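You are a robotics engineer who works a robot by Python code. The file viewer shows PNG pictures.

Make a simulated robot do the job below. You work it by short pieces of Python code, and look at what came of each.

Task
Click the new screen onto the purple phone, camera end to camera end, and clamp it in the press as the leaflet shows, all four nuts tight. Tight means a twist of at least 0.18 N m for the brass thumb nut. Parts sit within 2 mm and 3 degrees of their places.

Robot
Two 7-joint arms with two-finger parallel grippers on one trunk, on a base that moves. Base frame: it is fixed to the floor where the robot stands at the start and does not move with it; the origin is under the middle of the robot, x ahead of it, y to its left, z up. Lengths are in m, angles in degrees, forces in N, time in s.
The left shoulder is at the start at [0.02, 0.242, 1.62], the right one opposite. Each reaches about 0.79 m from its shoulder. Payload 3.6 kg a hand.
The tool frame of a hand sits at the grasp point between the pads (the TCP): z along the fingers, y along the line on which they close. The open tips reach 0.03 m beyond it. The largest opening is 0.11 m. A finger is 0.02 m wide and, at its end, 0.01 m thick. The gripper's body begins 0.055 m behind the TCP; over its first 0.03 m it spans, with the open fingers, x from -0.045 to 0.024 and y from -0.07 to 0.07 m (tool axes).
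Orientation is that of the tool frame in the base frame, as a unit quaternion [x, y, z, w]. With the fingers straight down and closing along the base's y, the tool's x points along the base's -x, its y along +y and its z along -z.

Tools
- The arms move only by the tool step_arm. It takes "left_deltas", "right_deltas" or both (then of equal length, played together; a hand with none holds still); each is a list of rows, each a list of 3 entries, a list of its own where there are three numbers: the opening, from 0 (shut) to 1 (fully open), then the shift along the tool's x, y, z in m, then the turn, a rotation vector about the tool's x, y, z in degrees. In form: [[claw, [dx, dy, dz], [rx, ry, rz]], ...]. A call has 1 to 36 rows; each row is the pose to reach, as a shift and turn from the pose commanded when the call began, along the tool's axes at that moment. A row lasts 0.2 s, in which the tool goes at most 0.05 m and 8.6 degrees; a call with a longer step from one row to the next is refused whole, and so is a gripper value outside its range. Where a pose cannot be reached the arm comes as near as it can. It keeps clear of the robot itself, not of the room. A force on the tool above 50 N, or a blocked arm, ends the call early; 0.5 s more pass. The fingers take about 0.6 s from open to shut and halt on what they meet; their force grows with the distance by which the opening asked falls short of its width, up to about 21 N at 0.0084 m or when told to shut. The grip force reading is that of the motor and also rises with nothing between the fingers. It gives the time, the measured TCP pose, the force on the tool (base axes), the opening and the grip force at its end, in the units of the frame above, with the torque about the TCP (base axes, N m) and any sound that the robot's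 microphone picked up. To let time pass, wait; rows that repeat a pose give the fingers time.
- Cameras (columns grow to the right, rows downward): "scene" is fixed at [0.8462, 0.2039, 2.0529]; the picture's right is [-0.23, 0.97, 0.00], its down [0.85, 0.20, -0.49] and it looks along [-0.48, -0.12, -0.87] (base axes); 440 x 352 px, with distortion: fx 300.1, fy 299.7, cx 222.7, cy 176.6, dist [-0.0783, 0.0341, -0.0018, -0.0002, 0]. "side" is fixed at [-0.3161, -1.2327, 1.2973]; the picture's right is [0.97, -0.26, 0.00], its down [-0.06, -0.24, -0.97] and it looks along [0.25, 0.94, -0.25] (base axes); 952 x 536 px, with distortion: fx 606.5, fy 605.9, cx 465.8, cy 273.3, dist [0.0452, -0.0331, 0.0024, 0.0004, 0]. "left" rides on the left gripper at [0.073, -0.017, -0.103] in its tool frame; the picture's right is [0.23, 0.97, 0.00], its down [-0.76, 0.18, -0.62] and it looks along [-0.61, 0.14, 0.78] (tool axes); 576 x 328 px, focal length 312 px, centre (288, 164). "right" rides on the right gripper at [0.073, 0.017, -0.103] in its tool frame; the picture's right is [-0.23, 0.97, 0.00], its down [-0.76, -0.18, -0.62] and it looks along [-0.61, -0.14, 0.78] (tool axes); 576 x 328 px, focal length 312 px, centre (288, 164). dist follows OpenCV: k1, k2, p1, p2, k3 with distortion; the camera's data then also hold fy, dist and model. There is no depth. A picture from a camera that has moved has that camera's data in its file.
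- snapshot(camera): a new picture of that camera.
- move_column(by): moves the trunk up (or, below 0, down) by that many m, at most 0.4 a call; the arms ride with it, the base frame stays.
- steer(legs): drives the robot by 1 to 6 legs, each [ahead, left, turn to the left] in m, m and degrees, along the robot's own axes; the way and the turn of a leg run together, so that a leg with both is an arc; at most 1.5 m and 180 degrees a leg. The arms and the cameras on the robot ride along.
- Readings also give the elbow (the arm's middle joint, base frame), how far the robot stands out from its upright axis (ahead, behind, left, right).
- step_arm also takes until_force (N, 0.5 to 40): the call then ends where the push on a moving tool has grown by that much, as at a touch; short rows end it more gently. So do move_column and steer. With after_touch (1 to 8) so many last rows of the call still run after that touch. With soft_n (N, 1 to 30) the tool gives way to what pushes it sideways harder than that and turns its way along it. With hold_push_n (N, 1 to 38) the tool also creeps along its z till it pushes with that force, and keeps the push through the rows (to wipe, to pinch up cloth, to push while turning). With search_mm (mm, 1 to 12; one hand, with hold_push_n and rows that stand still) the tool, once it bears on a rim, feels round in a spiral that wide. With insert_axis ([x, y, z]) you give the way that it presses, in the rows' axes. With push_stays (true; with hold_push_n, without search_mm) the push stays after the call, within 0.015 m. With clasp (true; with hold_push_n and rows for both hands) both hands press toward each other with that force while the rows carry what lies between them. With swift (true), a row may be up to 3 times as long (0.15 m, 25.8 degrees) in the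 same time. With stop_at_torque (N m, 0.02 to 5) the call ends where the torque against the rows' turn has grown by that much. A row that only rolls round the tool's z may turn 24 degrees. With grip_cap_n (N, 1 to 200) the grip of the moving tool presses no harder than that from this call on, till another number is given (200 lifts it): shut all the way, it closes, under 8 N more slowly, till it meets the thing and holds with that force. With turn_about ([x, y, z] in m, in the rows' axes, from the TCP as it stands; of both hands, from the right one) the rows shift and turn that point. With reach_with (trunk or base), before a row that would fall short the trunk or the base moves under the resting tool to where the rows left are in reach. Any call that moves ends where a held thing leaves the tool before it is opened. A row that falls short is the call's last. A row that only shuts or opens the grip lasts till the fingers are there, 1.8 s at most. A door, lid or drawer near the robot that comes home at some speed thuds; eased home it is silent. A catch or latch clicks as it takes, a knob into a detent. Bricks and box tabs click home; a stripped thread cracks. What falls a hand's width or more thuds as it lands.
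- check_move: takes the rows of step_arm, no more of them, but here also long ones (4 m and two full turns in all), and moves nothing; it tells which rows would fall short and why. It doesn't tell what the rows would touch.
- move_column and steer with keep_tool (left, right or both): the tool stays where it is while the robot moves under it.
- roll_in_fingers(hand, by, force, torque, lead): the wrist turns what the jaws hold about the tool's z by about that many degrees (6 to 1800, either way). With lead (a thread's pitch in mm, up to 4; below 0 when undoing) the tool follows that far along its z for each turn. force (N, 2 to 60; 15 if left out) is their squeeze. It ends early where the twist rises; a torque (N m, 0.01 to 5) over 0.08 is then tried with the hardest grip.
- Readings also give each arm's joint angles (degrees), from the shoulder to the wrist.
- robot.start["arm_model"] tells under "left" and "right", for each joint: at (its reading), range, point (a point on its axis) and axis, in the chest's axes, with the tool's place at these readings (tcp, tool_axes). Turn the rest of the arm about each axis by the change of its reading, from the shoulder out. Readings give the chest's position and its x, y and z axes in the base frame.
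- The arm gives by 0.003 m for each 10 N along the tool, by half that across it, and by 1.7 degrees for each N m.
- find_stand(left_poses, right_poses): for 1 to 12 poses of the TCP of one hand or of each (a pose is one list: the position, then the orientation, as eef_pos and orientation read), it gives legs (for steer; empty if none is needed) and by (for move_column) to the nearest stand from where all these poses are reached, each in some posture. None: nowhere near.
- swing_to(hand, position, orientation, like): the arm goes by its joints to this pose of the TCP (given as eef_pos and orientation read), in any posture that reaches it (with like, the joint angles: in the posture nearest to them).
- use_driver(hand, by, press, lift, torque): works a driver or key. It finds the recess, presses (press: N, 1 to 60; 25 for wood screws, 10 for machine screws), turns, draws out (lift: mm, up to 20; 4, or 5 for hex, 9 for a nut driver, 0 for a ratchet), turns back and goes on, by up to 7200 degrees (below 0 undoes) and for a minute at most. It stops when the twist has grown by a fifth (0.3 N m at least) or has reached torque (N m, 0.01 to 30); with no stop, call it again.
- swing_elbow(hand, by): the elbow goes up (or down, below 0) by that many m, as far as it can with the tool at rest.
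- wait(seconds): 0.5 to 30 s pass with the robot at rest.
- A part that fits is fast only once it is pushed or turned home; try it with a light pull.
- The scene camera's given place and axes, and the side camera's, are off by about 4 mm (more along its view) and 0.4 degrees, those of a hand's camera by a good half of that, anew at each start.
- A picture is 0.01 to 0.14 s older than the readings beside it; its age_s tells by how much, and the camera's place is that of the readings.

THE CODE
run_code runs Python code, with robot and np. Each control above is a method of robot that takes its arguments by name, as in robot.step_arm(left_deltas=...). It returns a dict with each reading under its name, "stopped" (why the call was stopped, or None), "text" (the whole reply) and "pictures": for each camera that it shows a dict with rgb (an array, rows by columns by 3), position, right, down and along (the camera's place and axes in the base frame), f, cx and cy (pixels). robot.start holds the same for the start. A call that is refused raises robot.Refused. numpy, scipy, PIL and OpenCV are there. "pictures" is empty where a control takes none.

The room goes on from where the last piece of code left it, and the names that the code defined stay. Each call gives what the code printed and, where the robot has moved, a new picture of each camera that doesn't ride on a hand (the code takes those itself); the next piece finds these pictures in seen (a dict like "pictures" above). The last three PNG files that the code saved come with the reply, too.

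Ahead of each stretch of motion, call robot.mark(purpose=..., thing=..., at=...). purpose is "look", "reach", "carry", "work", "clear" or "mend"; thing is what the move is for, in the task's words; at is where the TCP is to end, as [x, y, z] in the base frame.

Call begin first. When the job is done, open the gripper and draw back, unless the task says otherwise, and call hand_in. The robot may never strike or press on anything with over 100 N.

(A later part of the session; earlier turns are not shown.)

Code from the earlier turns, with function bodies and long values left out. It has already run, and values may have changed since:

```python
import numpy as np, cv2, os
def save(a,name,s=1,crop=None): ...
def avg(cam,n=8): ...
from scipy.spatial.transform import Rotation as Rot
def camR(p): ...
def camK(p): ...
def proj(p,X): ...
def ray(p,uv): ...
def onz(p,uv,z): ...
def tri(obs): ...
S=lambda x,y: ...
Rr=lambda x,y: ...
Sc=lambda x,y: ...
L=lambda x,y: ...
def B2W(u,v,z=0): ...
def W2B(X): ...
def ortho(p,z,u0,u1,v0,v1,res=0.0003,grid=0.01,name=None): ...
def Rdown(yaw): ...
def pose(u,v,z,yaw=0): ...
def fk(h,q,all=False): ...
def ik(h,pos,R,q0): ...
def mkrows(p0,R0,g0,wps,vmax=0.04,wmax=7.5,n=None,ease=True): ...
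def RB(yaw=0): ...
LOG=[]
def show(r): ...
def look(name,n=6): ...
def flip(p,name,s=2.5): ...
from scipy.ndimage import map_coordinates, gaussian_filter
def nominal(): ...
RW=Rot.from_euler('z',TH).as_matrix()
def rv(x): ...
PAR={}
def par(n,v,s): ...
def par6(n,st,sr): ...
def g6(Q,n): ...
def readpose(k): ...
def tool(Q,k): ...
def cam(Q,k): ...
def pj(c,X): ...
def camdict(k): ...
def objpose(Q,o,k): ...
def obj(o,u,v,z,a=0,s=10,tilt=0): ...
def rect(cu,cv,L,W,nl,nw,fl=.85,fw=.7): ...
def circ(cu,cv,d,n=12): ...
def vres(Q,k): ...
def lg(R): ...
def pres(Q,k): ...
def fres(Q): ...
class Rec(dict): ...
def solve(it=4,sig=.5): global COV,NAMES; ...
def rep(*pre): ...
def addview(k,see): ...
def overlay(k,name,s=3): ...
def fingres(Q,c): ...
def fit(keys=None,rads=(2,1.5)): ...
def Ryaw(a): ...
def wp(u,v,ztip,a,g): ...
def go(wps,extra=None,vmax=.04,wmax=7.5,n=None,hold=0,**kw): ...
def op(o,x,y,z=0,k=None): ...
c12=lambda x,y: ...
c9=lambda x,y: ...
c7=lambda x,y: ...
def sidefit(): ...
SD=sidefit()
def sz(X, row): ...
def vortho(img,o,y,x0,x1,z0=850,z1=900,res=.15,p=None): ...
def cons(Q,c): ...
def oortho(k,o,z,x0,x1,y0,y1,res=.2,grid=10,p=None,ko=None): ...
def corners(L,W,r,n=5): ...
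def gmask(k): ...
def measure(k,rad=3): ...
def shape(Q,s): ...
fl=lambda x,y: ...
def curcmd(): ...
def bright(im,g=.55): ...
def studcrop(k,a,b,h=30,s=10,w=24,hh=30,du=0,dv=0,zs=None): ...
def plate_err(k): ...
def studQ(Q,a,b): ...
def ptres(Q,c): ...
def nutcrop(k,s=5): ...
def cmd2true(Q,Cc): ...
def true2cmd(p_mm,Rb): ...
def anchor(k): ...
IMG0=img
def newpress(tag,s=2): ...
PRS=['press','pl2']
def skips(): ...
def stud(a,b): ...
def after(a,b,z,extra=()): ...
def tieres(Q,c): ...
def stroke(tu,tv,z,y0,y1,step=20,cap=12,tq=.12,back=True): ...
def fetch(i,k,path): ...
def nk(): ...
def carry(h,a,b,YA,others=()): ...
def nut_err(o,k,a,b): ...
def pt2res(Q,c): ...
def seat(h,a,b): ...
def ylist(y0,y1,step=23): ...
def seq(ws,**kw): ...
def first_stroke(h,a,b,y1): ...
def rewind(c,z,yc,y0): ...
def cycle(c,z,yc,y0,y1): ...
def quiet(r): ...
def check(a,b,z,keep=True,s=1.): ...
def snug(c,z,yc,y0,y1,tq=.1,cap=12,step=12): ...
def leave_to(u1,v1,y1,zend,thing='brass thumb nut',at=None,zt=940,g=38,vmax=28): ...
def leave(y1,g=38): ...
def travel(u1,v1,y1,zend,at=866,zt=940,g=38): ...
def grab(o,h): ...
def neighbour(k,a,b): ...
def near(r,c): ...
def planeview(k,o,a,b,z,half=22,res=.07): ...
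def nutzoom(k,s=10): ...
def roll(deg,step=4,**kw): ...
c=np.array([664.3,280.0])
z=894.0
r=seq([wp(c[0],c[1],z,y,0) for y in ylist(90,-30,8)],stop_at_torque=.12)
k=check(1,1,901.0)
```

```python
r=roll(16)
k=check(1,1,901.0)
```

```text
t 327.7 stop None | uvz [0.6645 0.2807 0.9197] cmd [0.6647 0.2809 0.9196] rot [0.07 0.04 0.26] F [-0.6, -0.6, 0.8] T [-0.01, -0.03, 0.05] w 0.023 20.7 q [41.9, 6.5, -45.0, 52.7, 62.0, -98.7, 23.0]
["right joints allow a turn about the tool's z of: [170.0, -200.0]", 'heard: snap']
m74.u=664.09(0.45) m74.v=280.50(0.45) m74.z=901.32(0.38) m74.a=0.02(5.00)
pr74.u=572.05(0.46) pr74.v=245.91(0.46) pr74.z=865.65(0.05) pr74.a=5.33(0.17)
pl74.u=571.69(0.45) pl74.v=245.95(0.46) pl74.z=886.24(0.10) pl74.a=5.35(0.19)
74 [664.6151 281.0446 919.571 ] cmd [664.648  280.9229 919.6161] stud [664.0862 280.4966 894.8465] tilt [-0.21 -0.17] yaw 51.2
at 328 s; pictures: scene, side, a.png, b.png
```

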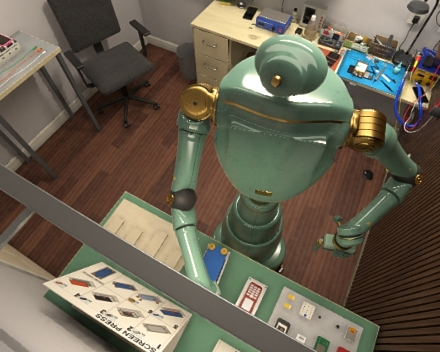

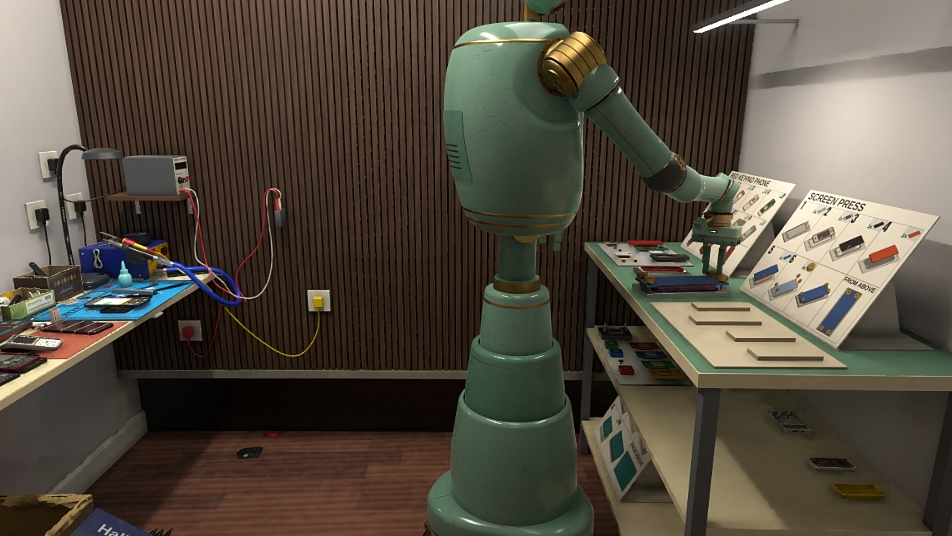

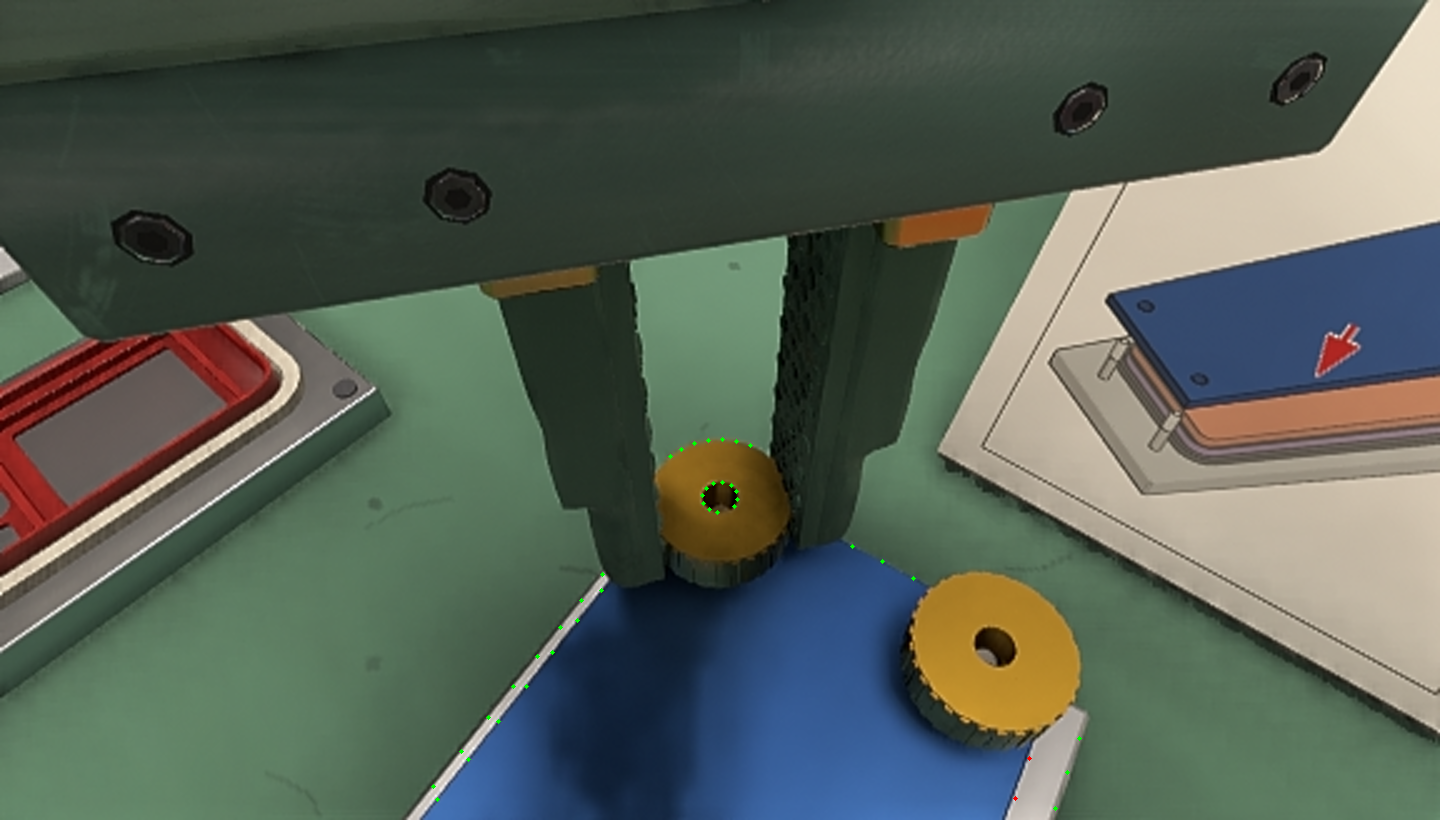

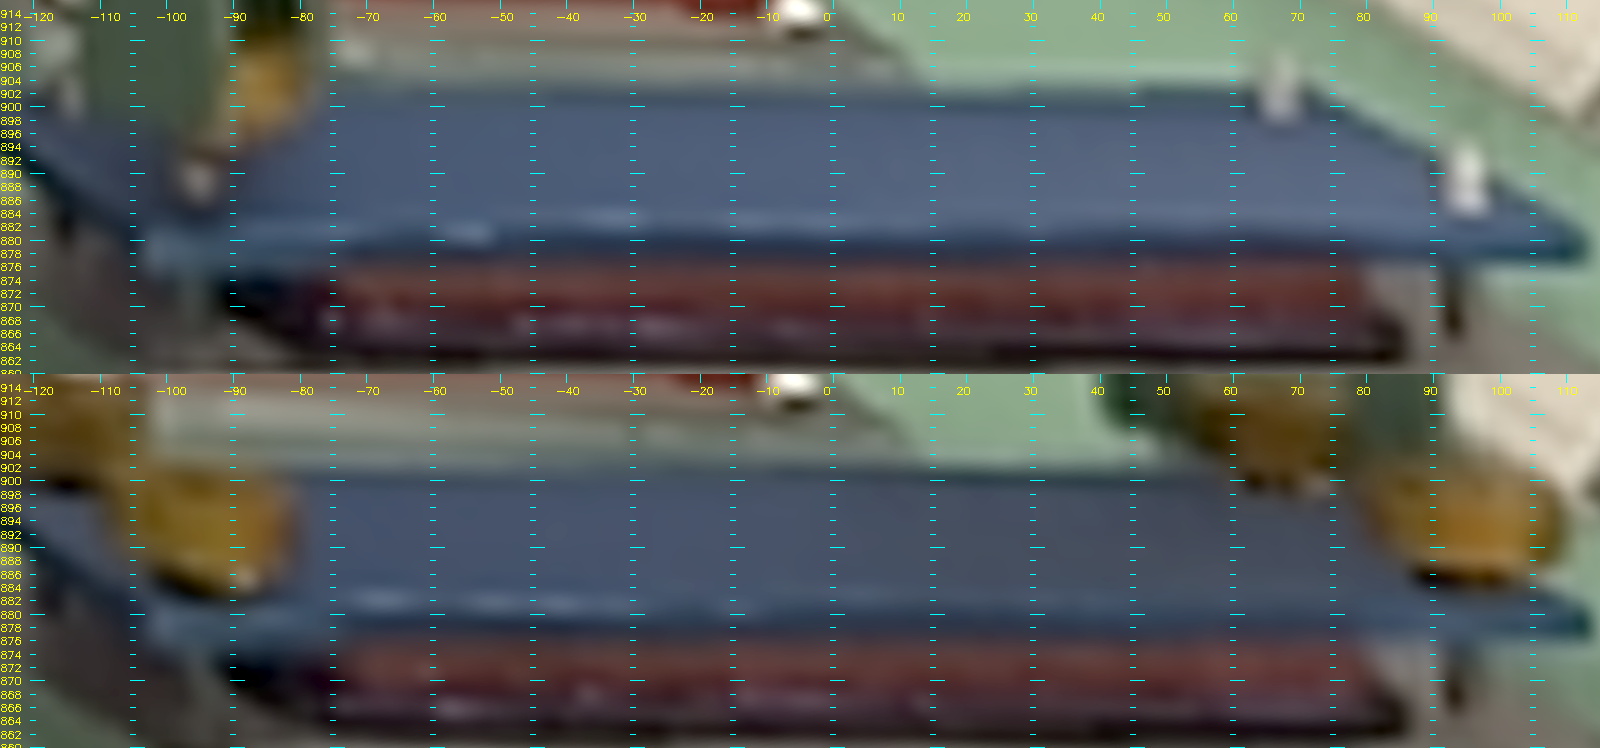

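```python
r=roll(24,6)
k=check(1,1,901.0)
```

```text
t 329.1 stop None | uvz [0.6646 0.2806 0.9196] cmd [0.6647 0.2809 0.9196] rot [ 0.24 -0.05  0.02] F [3.1, -2.3, 1.0] T [-0.01, 0.05, 0.11] w 0.023 20.9 q [40.6, 5.2, -41.1, 52.8, 59.0, -100.0, 46.3]
["right joints allow a turn about the tool's z of: [140.0, -220.0]"]
m75.u=664.45(0.48) m75.v=280.37(0.22) m75.z=901.51(0.46) m75.a=-0.00(5.00)
pr75.u=572.41(0.48) pr75.v=245.78(0.30) pr75.z=865.64(0.05) pr75.a=5.32(0.17)
pl75.u=572.10(0.45) pl75.v=245.98(0.29) pl75.z=886.25(0.10) pl75.a=5.36(0.18)
75 [664.9565 280.604  920.0167] cmd [664.6473 280.9216 919.6134] stud [664.4462 280.352  894.8407] tilt [-0.21 -0.02] yaw 26.9
at 329 s; pictures: scene, side, a.png, b.png
```

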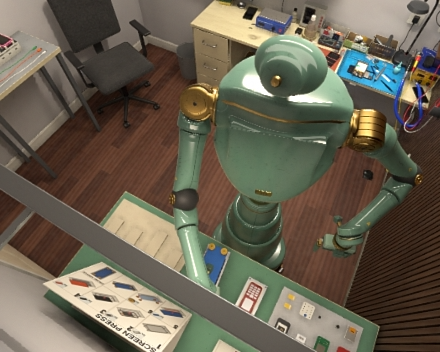

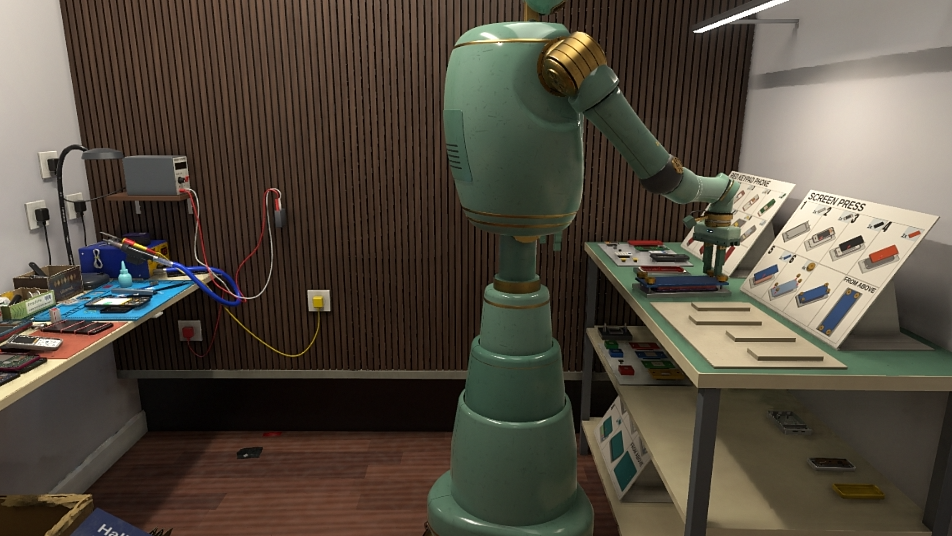

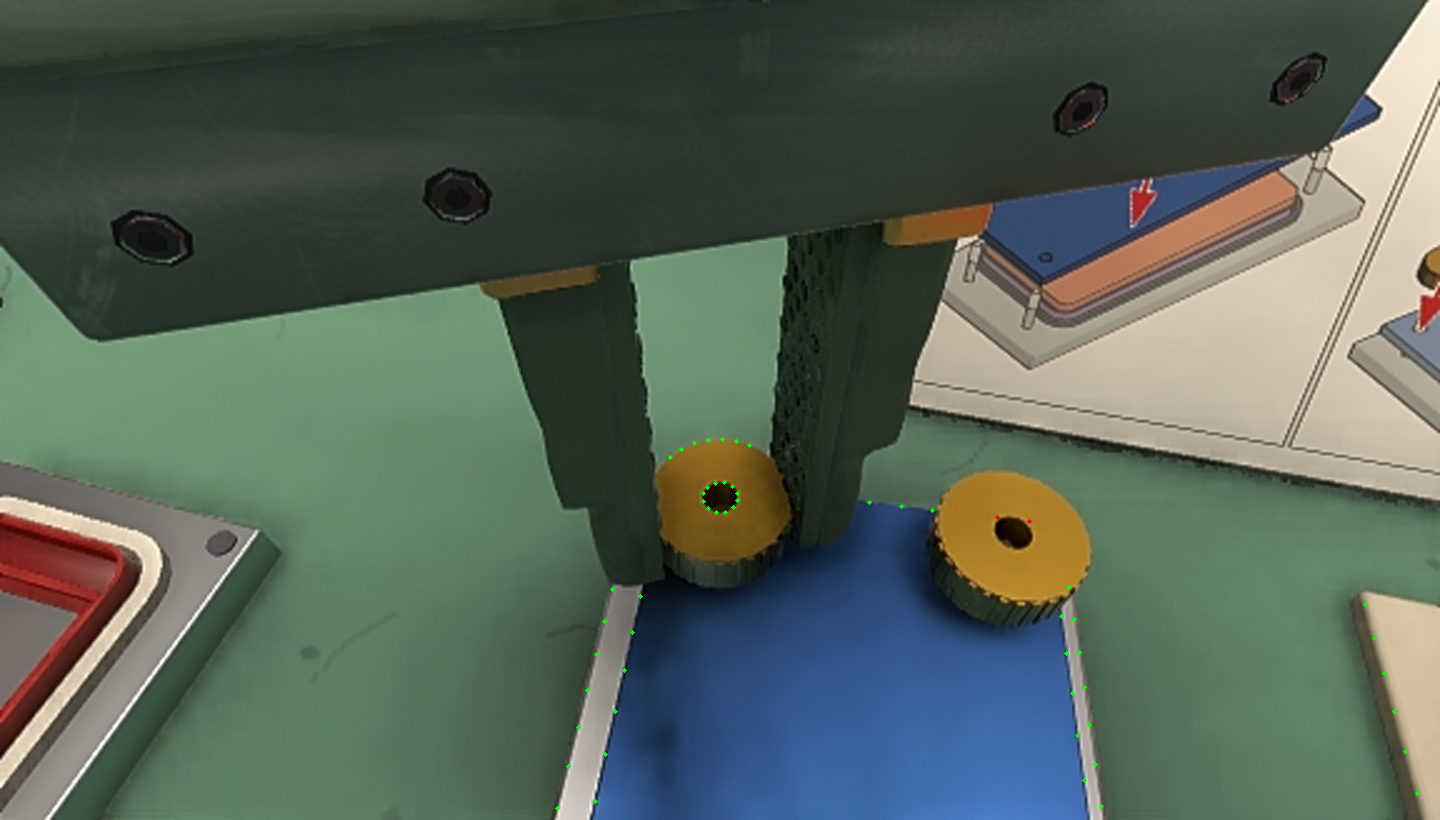

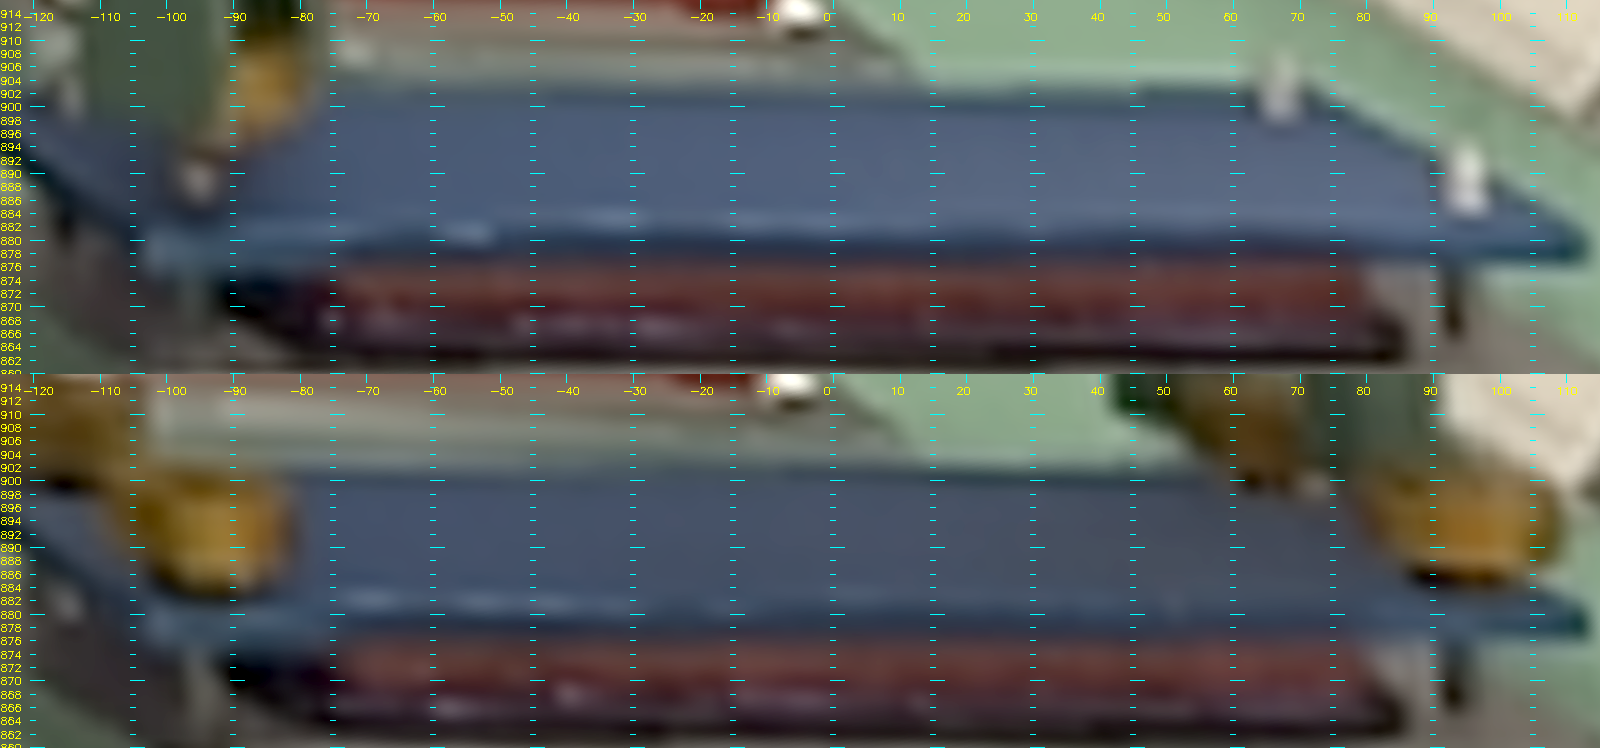

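```python
r=roll(22,5.5)
k=check(1,1,901.0)
```

```text
t 330.2 stop None | uvz [0.6646 0.2804 0.9195] cmd [0.6647 0.2809 0.9196] rot [0.38 0.03 0.1 ] F [3.3, -2.5, 0.7] T [0.01, -0.01, 0.16] w 0.023 21.4 q [39.4, 3.9, -37.2, 53.0, 56.1, -101.1, 67.0]
["right joints allow a turn about the tool's z of: [120.0, -240.0]"]
m76.u=664.34(0.50) m76.v=280.33(0.31) m76.z=901.03(0.53) m76.a=0.01(5.00)
pr76.u=572.30(0.48) pr76.v=245.74(0.34) pr76.z=865.64(0.05) pr76.a=5.33(0.19)
pl76.u=571.90(0.47) pl76.v=246.03(0.28) pl76.z=886.28(0.10) pl76.a=5.41(0.19)
76 [664.6643 280.3878 919.874 ] cmd [664.6438 280.9211 919.6095] stud [664.3284 280.3294 894.8403] tilt [-0.21  0.06] yaw 5.1
at 330 s; pictures: scene, side, a.png, b.png
```

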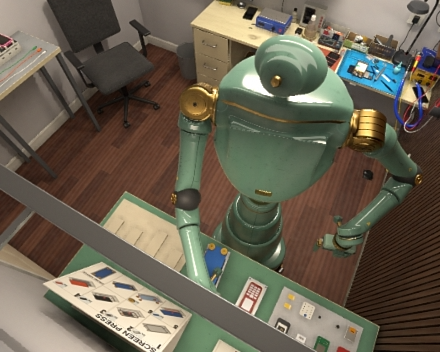

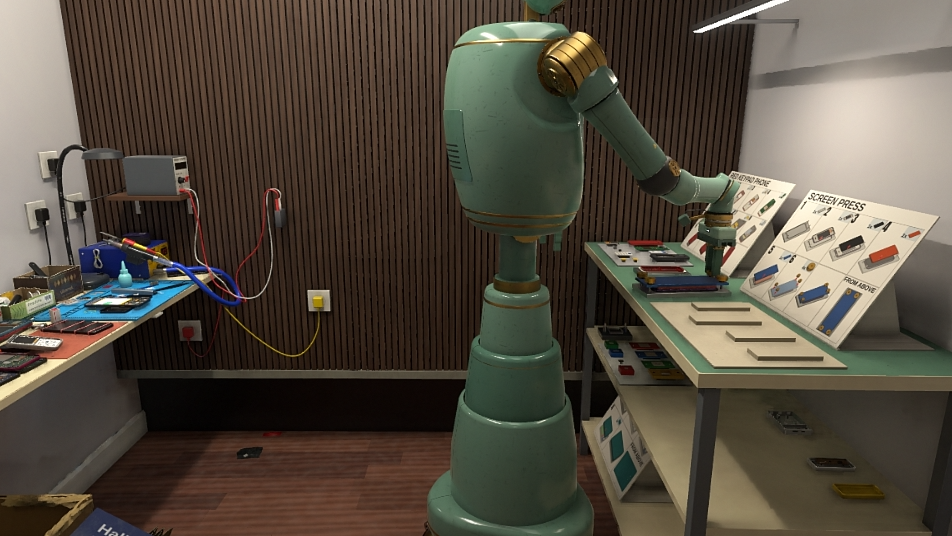

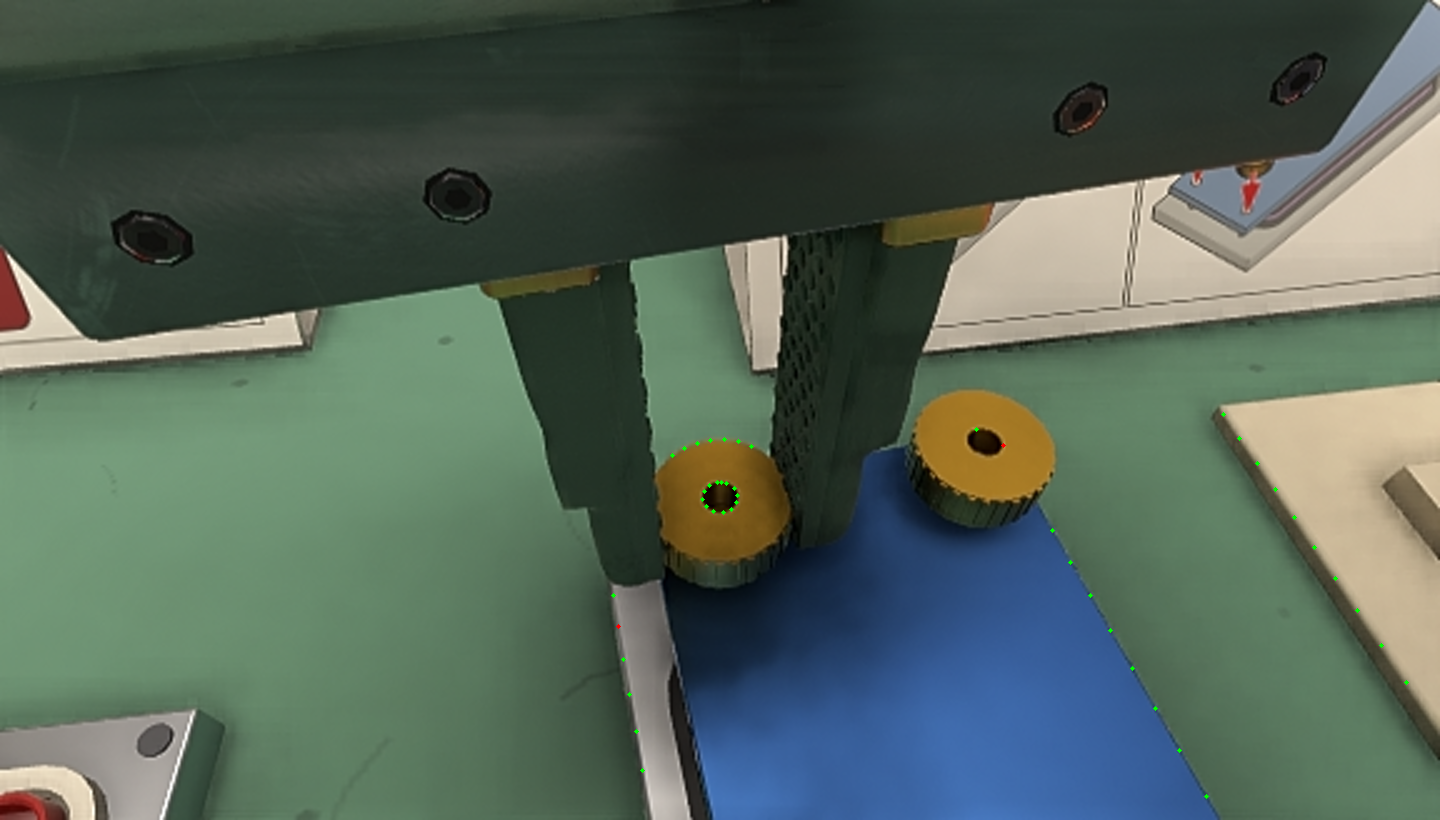

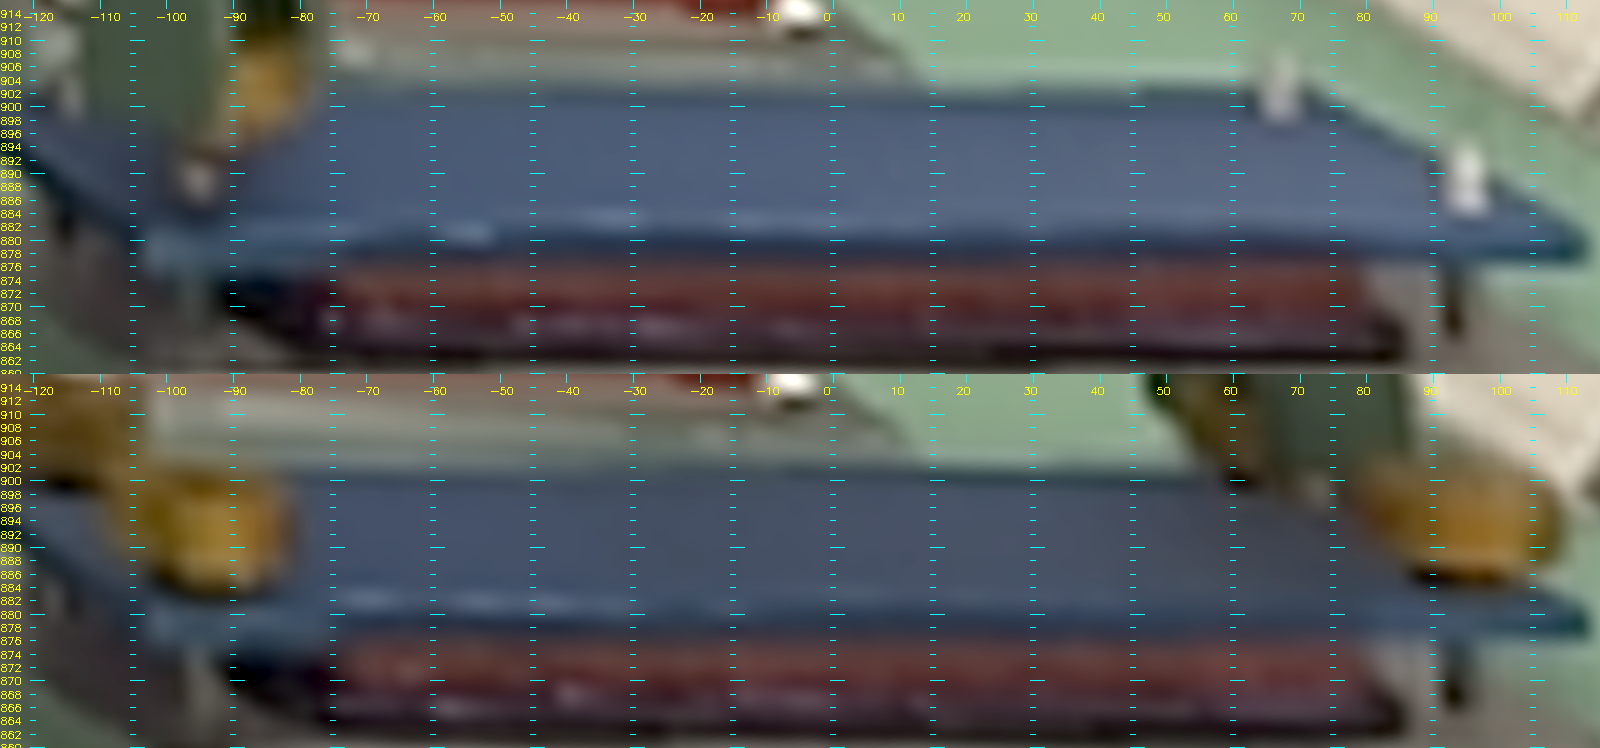

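```python
r=roll(44,7.5)
k=check(1,1,901.0)
```

```text
t 331.7 stop None | uvz [0.6661 0.2803 0.9204] cmd [0.6647 0.2809 0.9196] rot [ 0.19 -0.07 -0.06] F [1.7, -2.9, 0.1] T [0.03, 0.02, 0.1] w 0.023 20.9 q [37.5, 1.4, -30.8, 53.1, 50.6, -102.4, 108.6]
["right joints allow a turn about the tool's z of: [80.0, -290.0]", 'heard: pop']
m77.u=664.77(0.44) m77.v=280.45(0.33) m77.z=900.83(0.33) m77.a=0.00(5.00)
pr77.u=572.67(0.44) pr77.v=246.00(0.30) pr77.z=865.65(0.05) pr77.a=5.24(0.16)
pl77.u=572.19(0.46) pl77.v=246.30(0.25) pl77.z=886.28(0.10) pl77.a=5.33(0.16)
77 [664.9074 280.3997 919.8623] cmd [664.642  280.9209 919.6078] stud [664.7637 280.4388 894.8509] tilt [-0.09  0.07] yaw -39.1
at 332 s; pictures: scene, side, a.png, b.png
```

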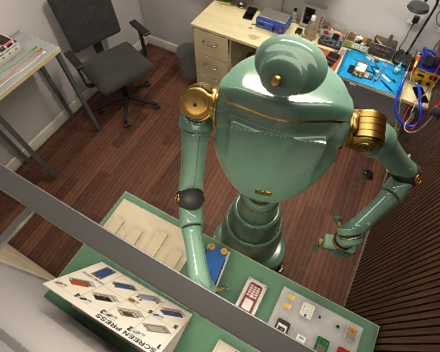

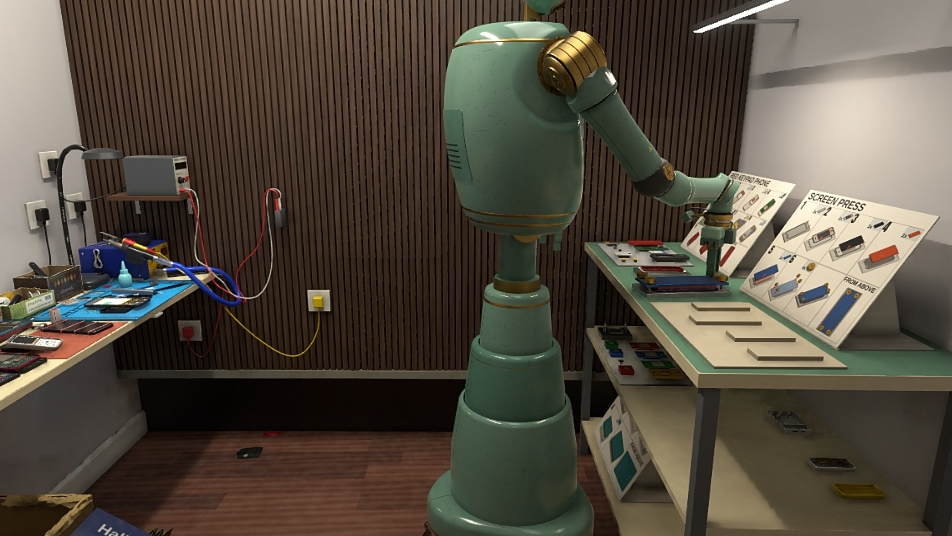

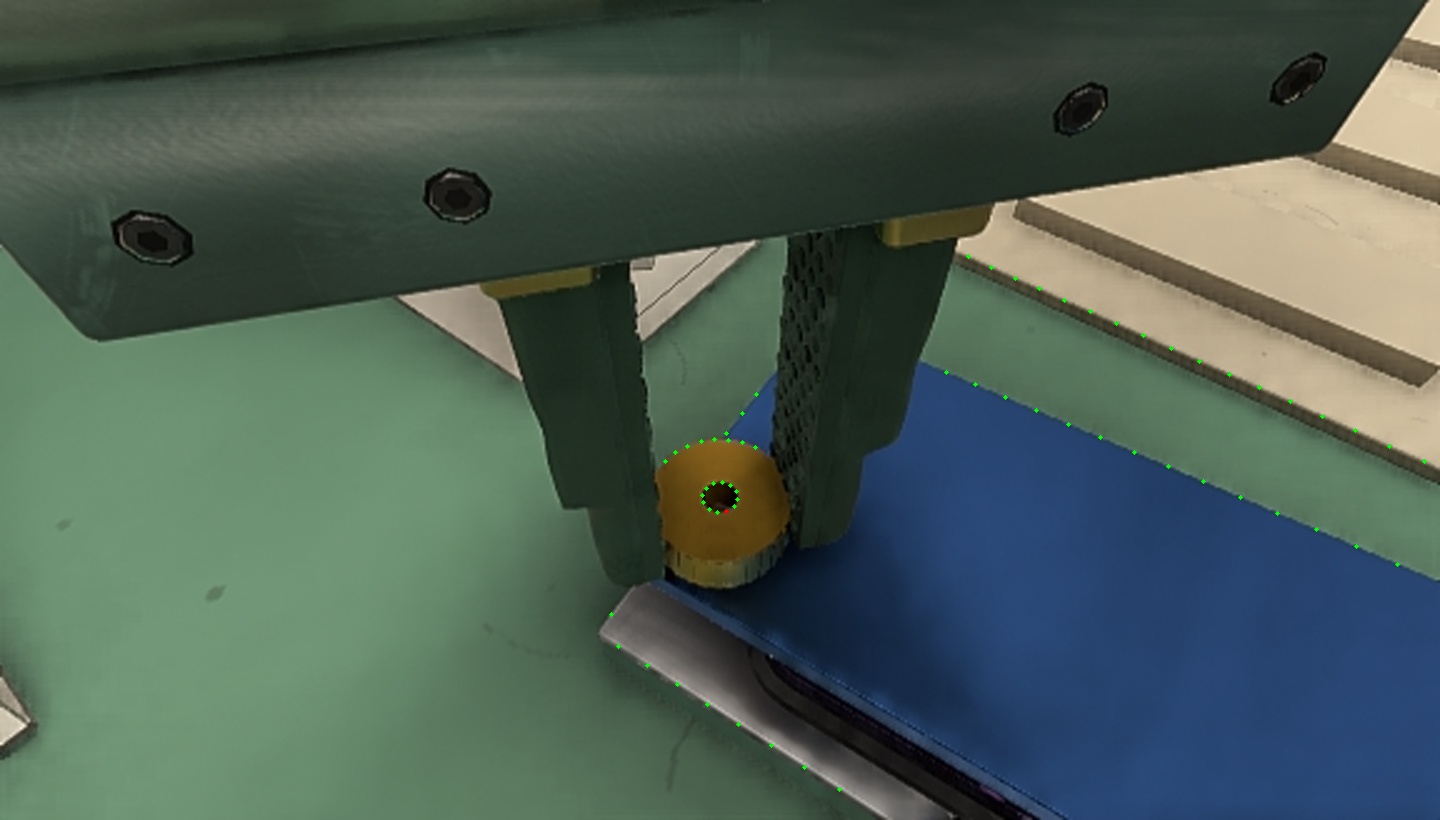

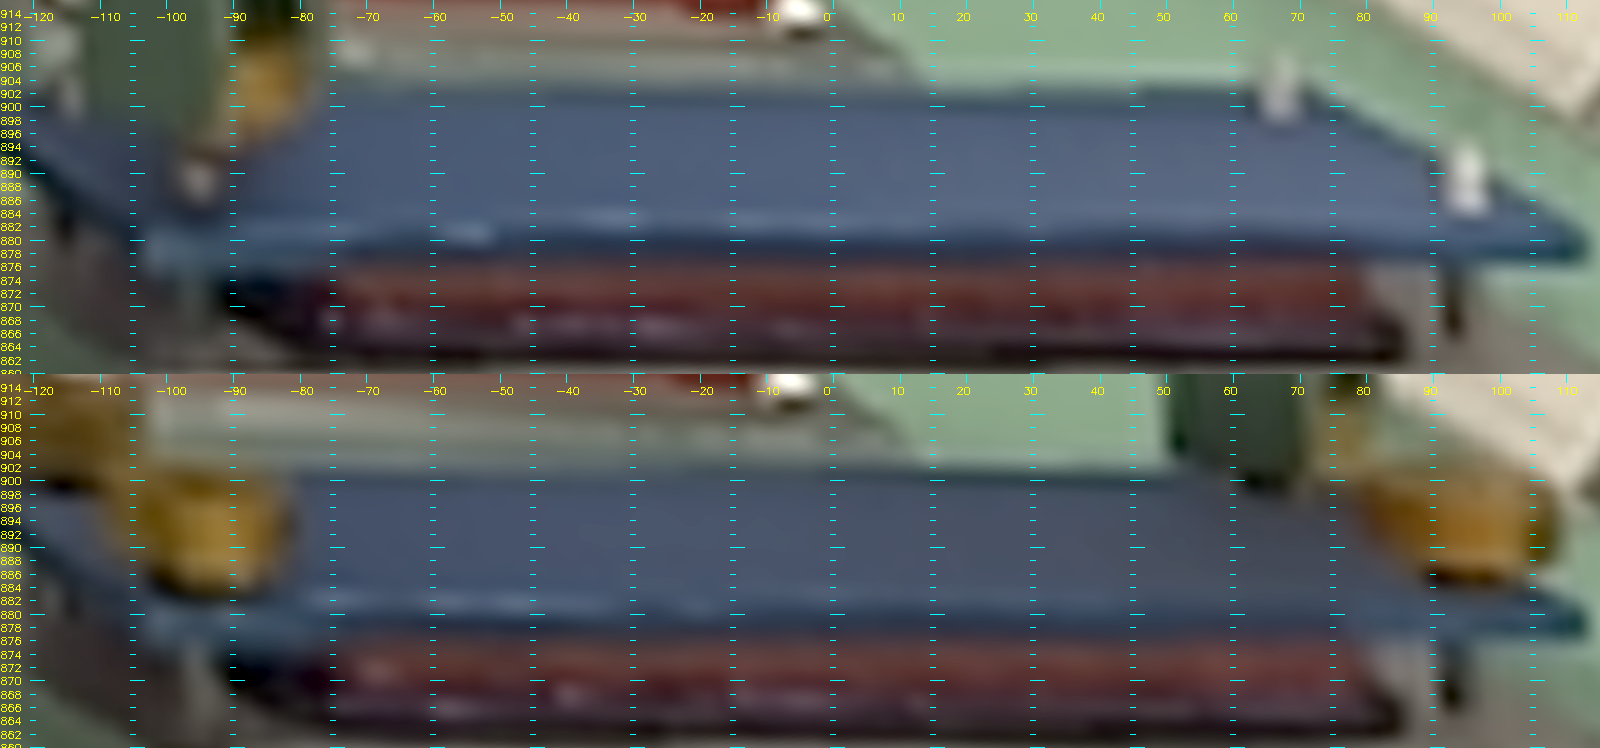

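```python
img7=avg('side',16)['rgb']
def vraw(img,o,y,x0,x1,z0,z1,res=.1,xres=1.):
    t,R=objpose(PAR,o,None); xs=np.arange(x0,x1,xres); zs=np.arange(z1,z0,-res); Xg,Zg=np.meshgrid(xs,zs)
    X=t*[1,1,0]+np.stack([Xg,Xg*0+y,Zg],-1)@R.T; uv=(proj(SD,X@RW.T/1000)-.5)
    return np.stack([map_coordinates(img[...,c_].astype(float),[uv[...,1],uv[...,0]],order=3) for c_ in range(3)],-1),xs,zs
save(np.vstack([vortho(i,o,-26,-125,125,840,912,res=.18) for i,o in ((IMG0,'press'),(img7,PRS[0]))]),'b.png')
def edges(img,o):
    im,xs,zs=vraw(img,o,-26,-70,70,840,910); out={}
    for name,ch,za,zb,sg in (('far top',im[...,1],897,907,-1),('plate/pad',im[...,0]-im[...,2],871,881,1),('base bottom',im[...,1]-im[...,0],845,858,1)):
        row=[]
        for x0 in range(-70,70,20):
            pr=ch[:,(xs>=x0)&(xs<x0+20)].mean(1); g=sg*np.gradient(pr); m=(zs>za)&(zs<zb); g=g[m]; w=np.clip(g-.4*g.max(),0,None); row.append((zs[m]@w/w.sum()))
        out[name]=np.array(row)
    return out
E0=edges(IMG0,'press'); E1=edges(img7,PRS[0])
for n_ in E0: print(n_,E0[n_].round(2),'\n   ',(E1[n_]-E0[n_]).round(2))
```

```text
far top [903.94 903.84 903.63 903.   902.92 903.47 903.53] 
    [-1.99 -1.93 -0.25 -0.18 -0.65 -1.56 -1.05]
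plate/pad [876.8  876.83 876.96 876.79 876.54 876.72 877.01] 
    [-0.31 -0.38 -0.75 -0.57 -0.41 -0.83 -1.14]
base bottom [851.25 850.83 851.07 848.68 846.59 847.87 848.45] 
    [-4.42 -3.47 -3.64 -0.69  0.93  1.26  1.45]
at 332 s; pictures: b.png
```

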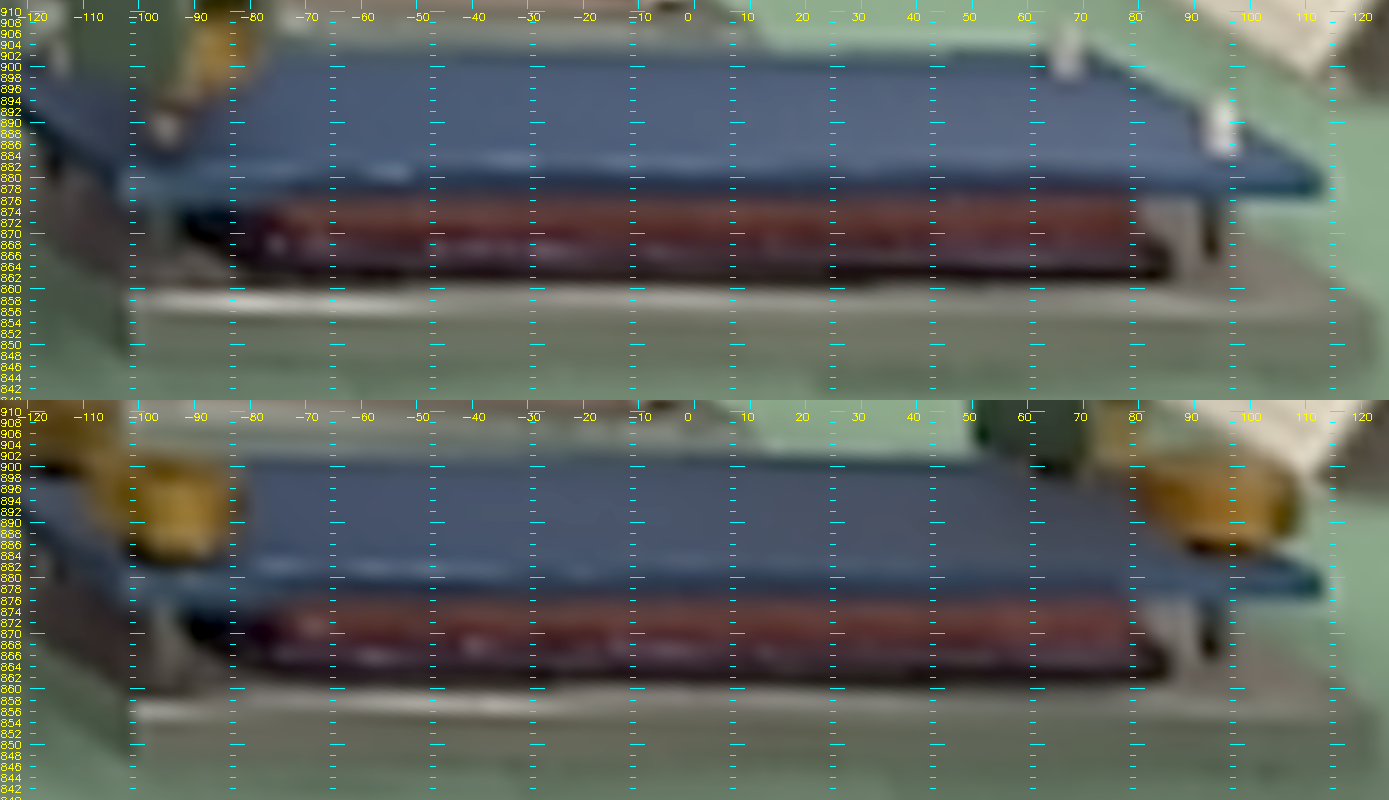

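```python
cm=robot.check_move(right_deltas=[[0,[0,0,0],[0,0,a_]] for a_ in (15,30,45,60)]); print(cm['text'])
r=roll(36,6)
k=check(1,1,900.7)
```

```text
every row is in reach
t 333.3 stop None | uvz [0.6659 0.2805 0.9203] cmd [0.6647 0.2809 0.9196] rot [0.06 0.07 0.49] F [0.7, -1.2, -0.2] T [-0.04, -0.02, 0.29] w 0.0235 21.0 q [36.2, -2.0, -23.1, 52.5, 44.0, -103.8, 140.8]
["right joints allow a turn about the tool's z of: [40.0, -320.0]"]
m78.u=664.91(0.34) m78.v=280.58(0.33) m78.z=900.84(0.29) m78.a=-0.00(5.00)
pr78.u=572.93(0.34) pr78.v=245.91(0.26) pr78.z=865.66(0.05) pr78.a=5.38(0.10)
pl78.u=572.53(0.36) pl78.v=246.25(0.26) pl78.z=886.30(0.10) pl78.a=5.44(0.14)
78 [664.9782 280.8084 919.9183] cmd [664.6406 280.9197 919.6068] stud [664.9295 280.5778 894.8576] tilt [-0.19 -0.08] yaw -74.5
at 333 s; pictures: scene, side, a.png, b.png
```

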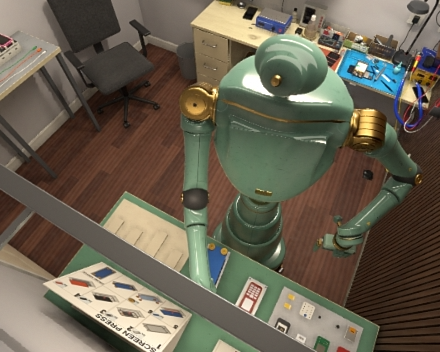

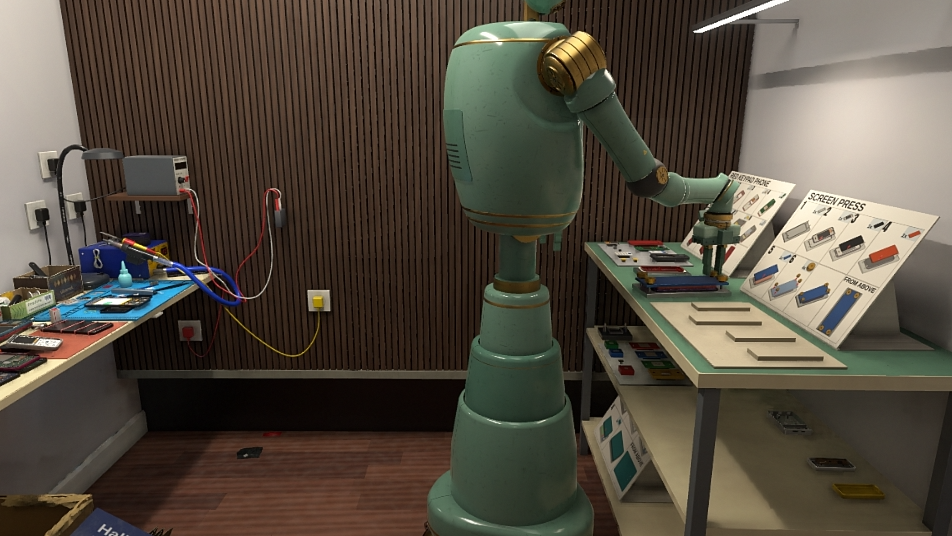

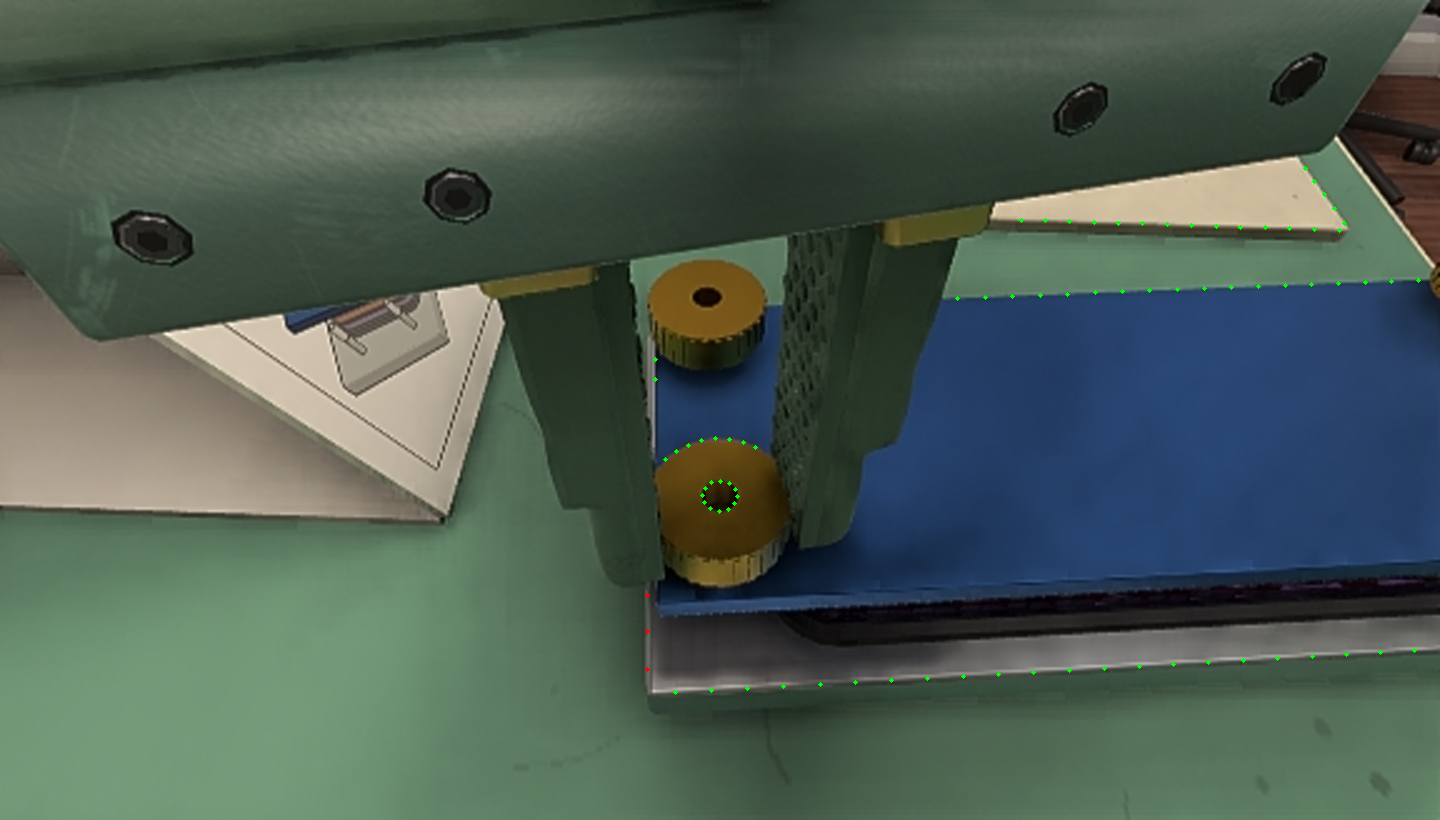

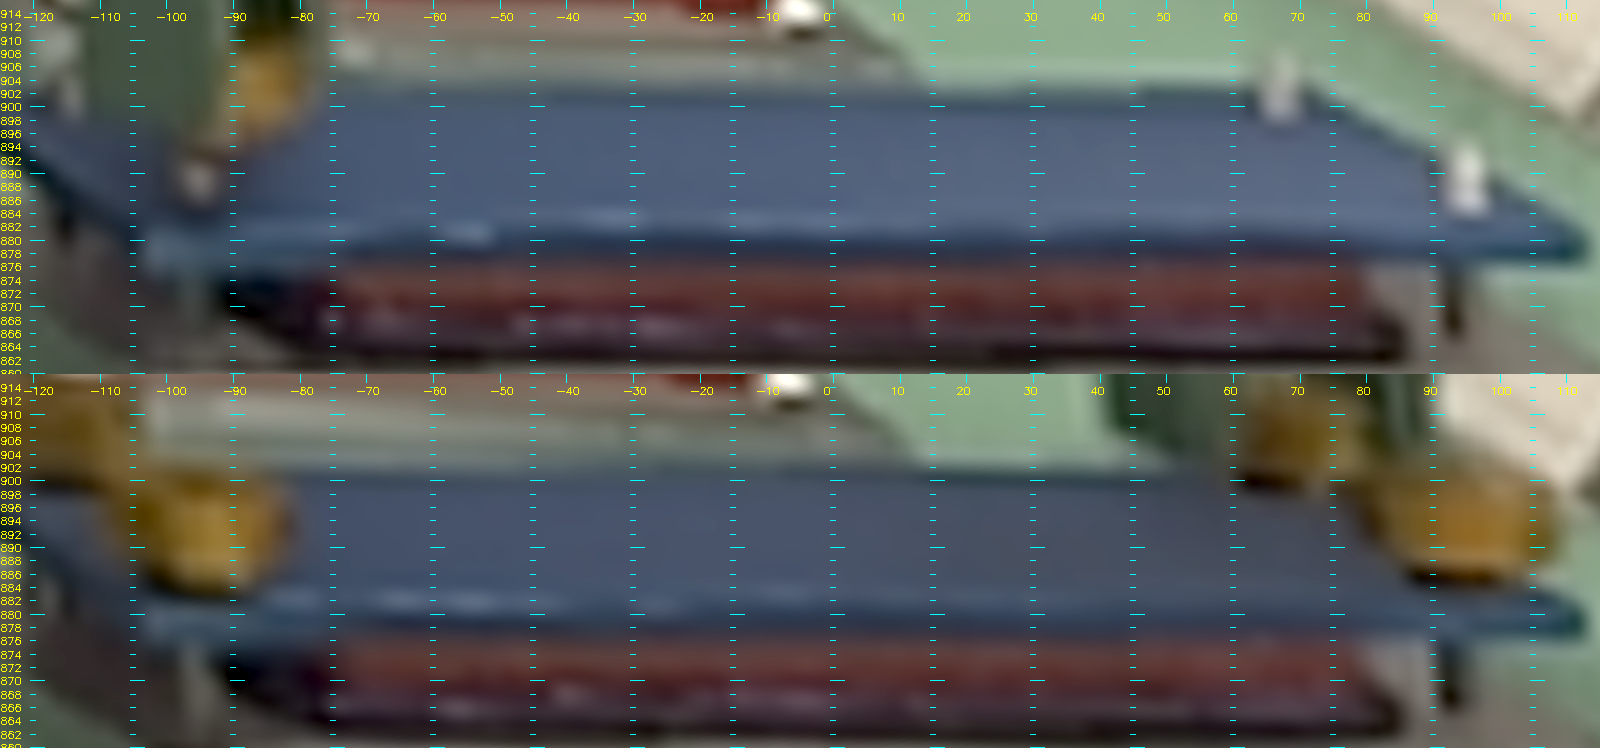

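```python
r=leave(195)
c=stud(-1,-1); print(c)
if r['stopped'] is None:
    r=travel(480.2,211.0,195,894.5,at=894.3)
k=check(-1,-1,901.1)
```

```text
t 334.5 stop None | uvz [0.6646 0.2795 0.944 ] cmd [0.6647 0.2809 0.944 ] rot [0.   0.   0.09] F [0.4, 0.1, -0.8] T [0.0, -0.03, 0.01] w 0.0385 0.1 q [35.9, 0.0, -25.1, 59.3, 50.0, -111.2, 133.9]
["right joints allow a turn about the tool's z of: [50.0, -310.0]"]
[480.9224 211.2369 894.8576]
t 341.6 stop None | uvz [0.4809 0.2113 0.9222] cmd [0.4802 0.211  0.9205] rot [0.   0.12 0.  ] F [-0.2, 0.5, 0.8] T [0.0, 0.02, -0.01] w 0.0385 0.1 q [23.1, 33.2, -61.9, 106.3, 68.2, -105.9, -87.5]
["right joints allow a turn about the tool's z of: [230.0, -90.0]"]
m79.u=480.88(0.34) m79.v=211.31(0.18) m79.z=902.44(0.44) m79.a=0.00(5.00)
pr79.u=572.82(0.35) pr79.v=246.18(0.28) pr79.z=865.65(0.05) pr79.a=5.48(0.17)
pl79.u=572.63(0.32) pl79.v=246.32(0.28) pl79.z=886.34(0.10) pl79.a=5.53(0.18)
79 [480.363  210.7666 921.7004] cmd [480.1982 210.9988 920.4986] stud [480.8828 211.3404 894.8529] tilt [-0.09 -0.  ] yaw -165.0
at 342 s; pictures: scene, side, a.png, b.png
```

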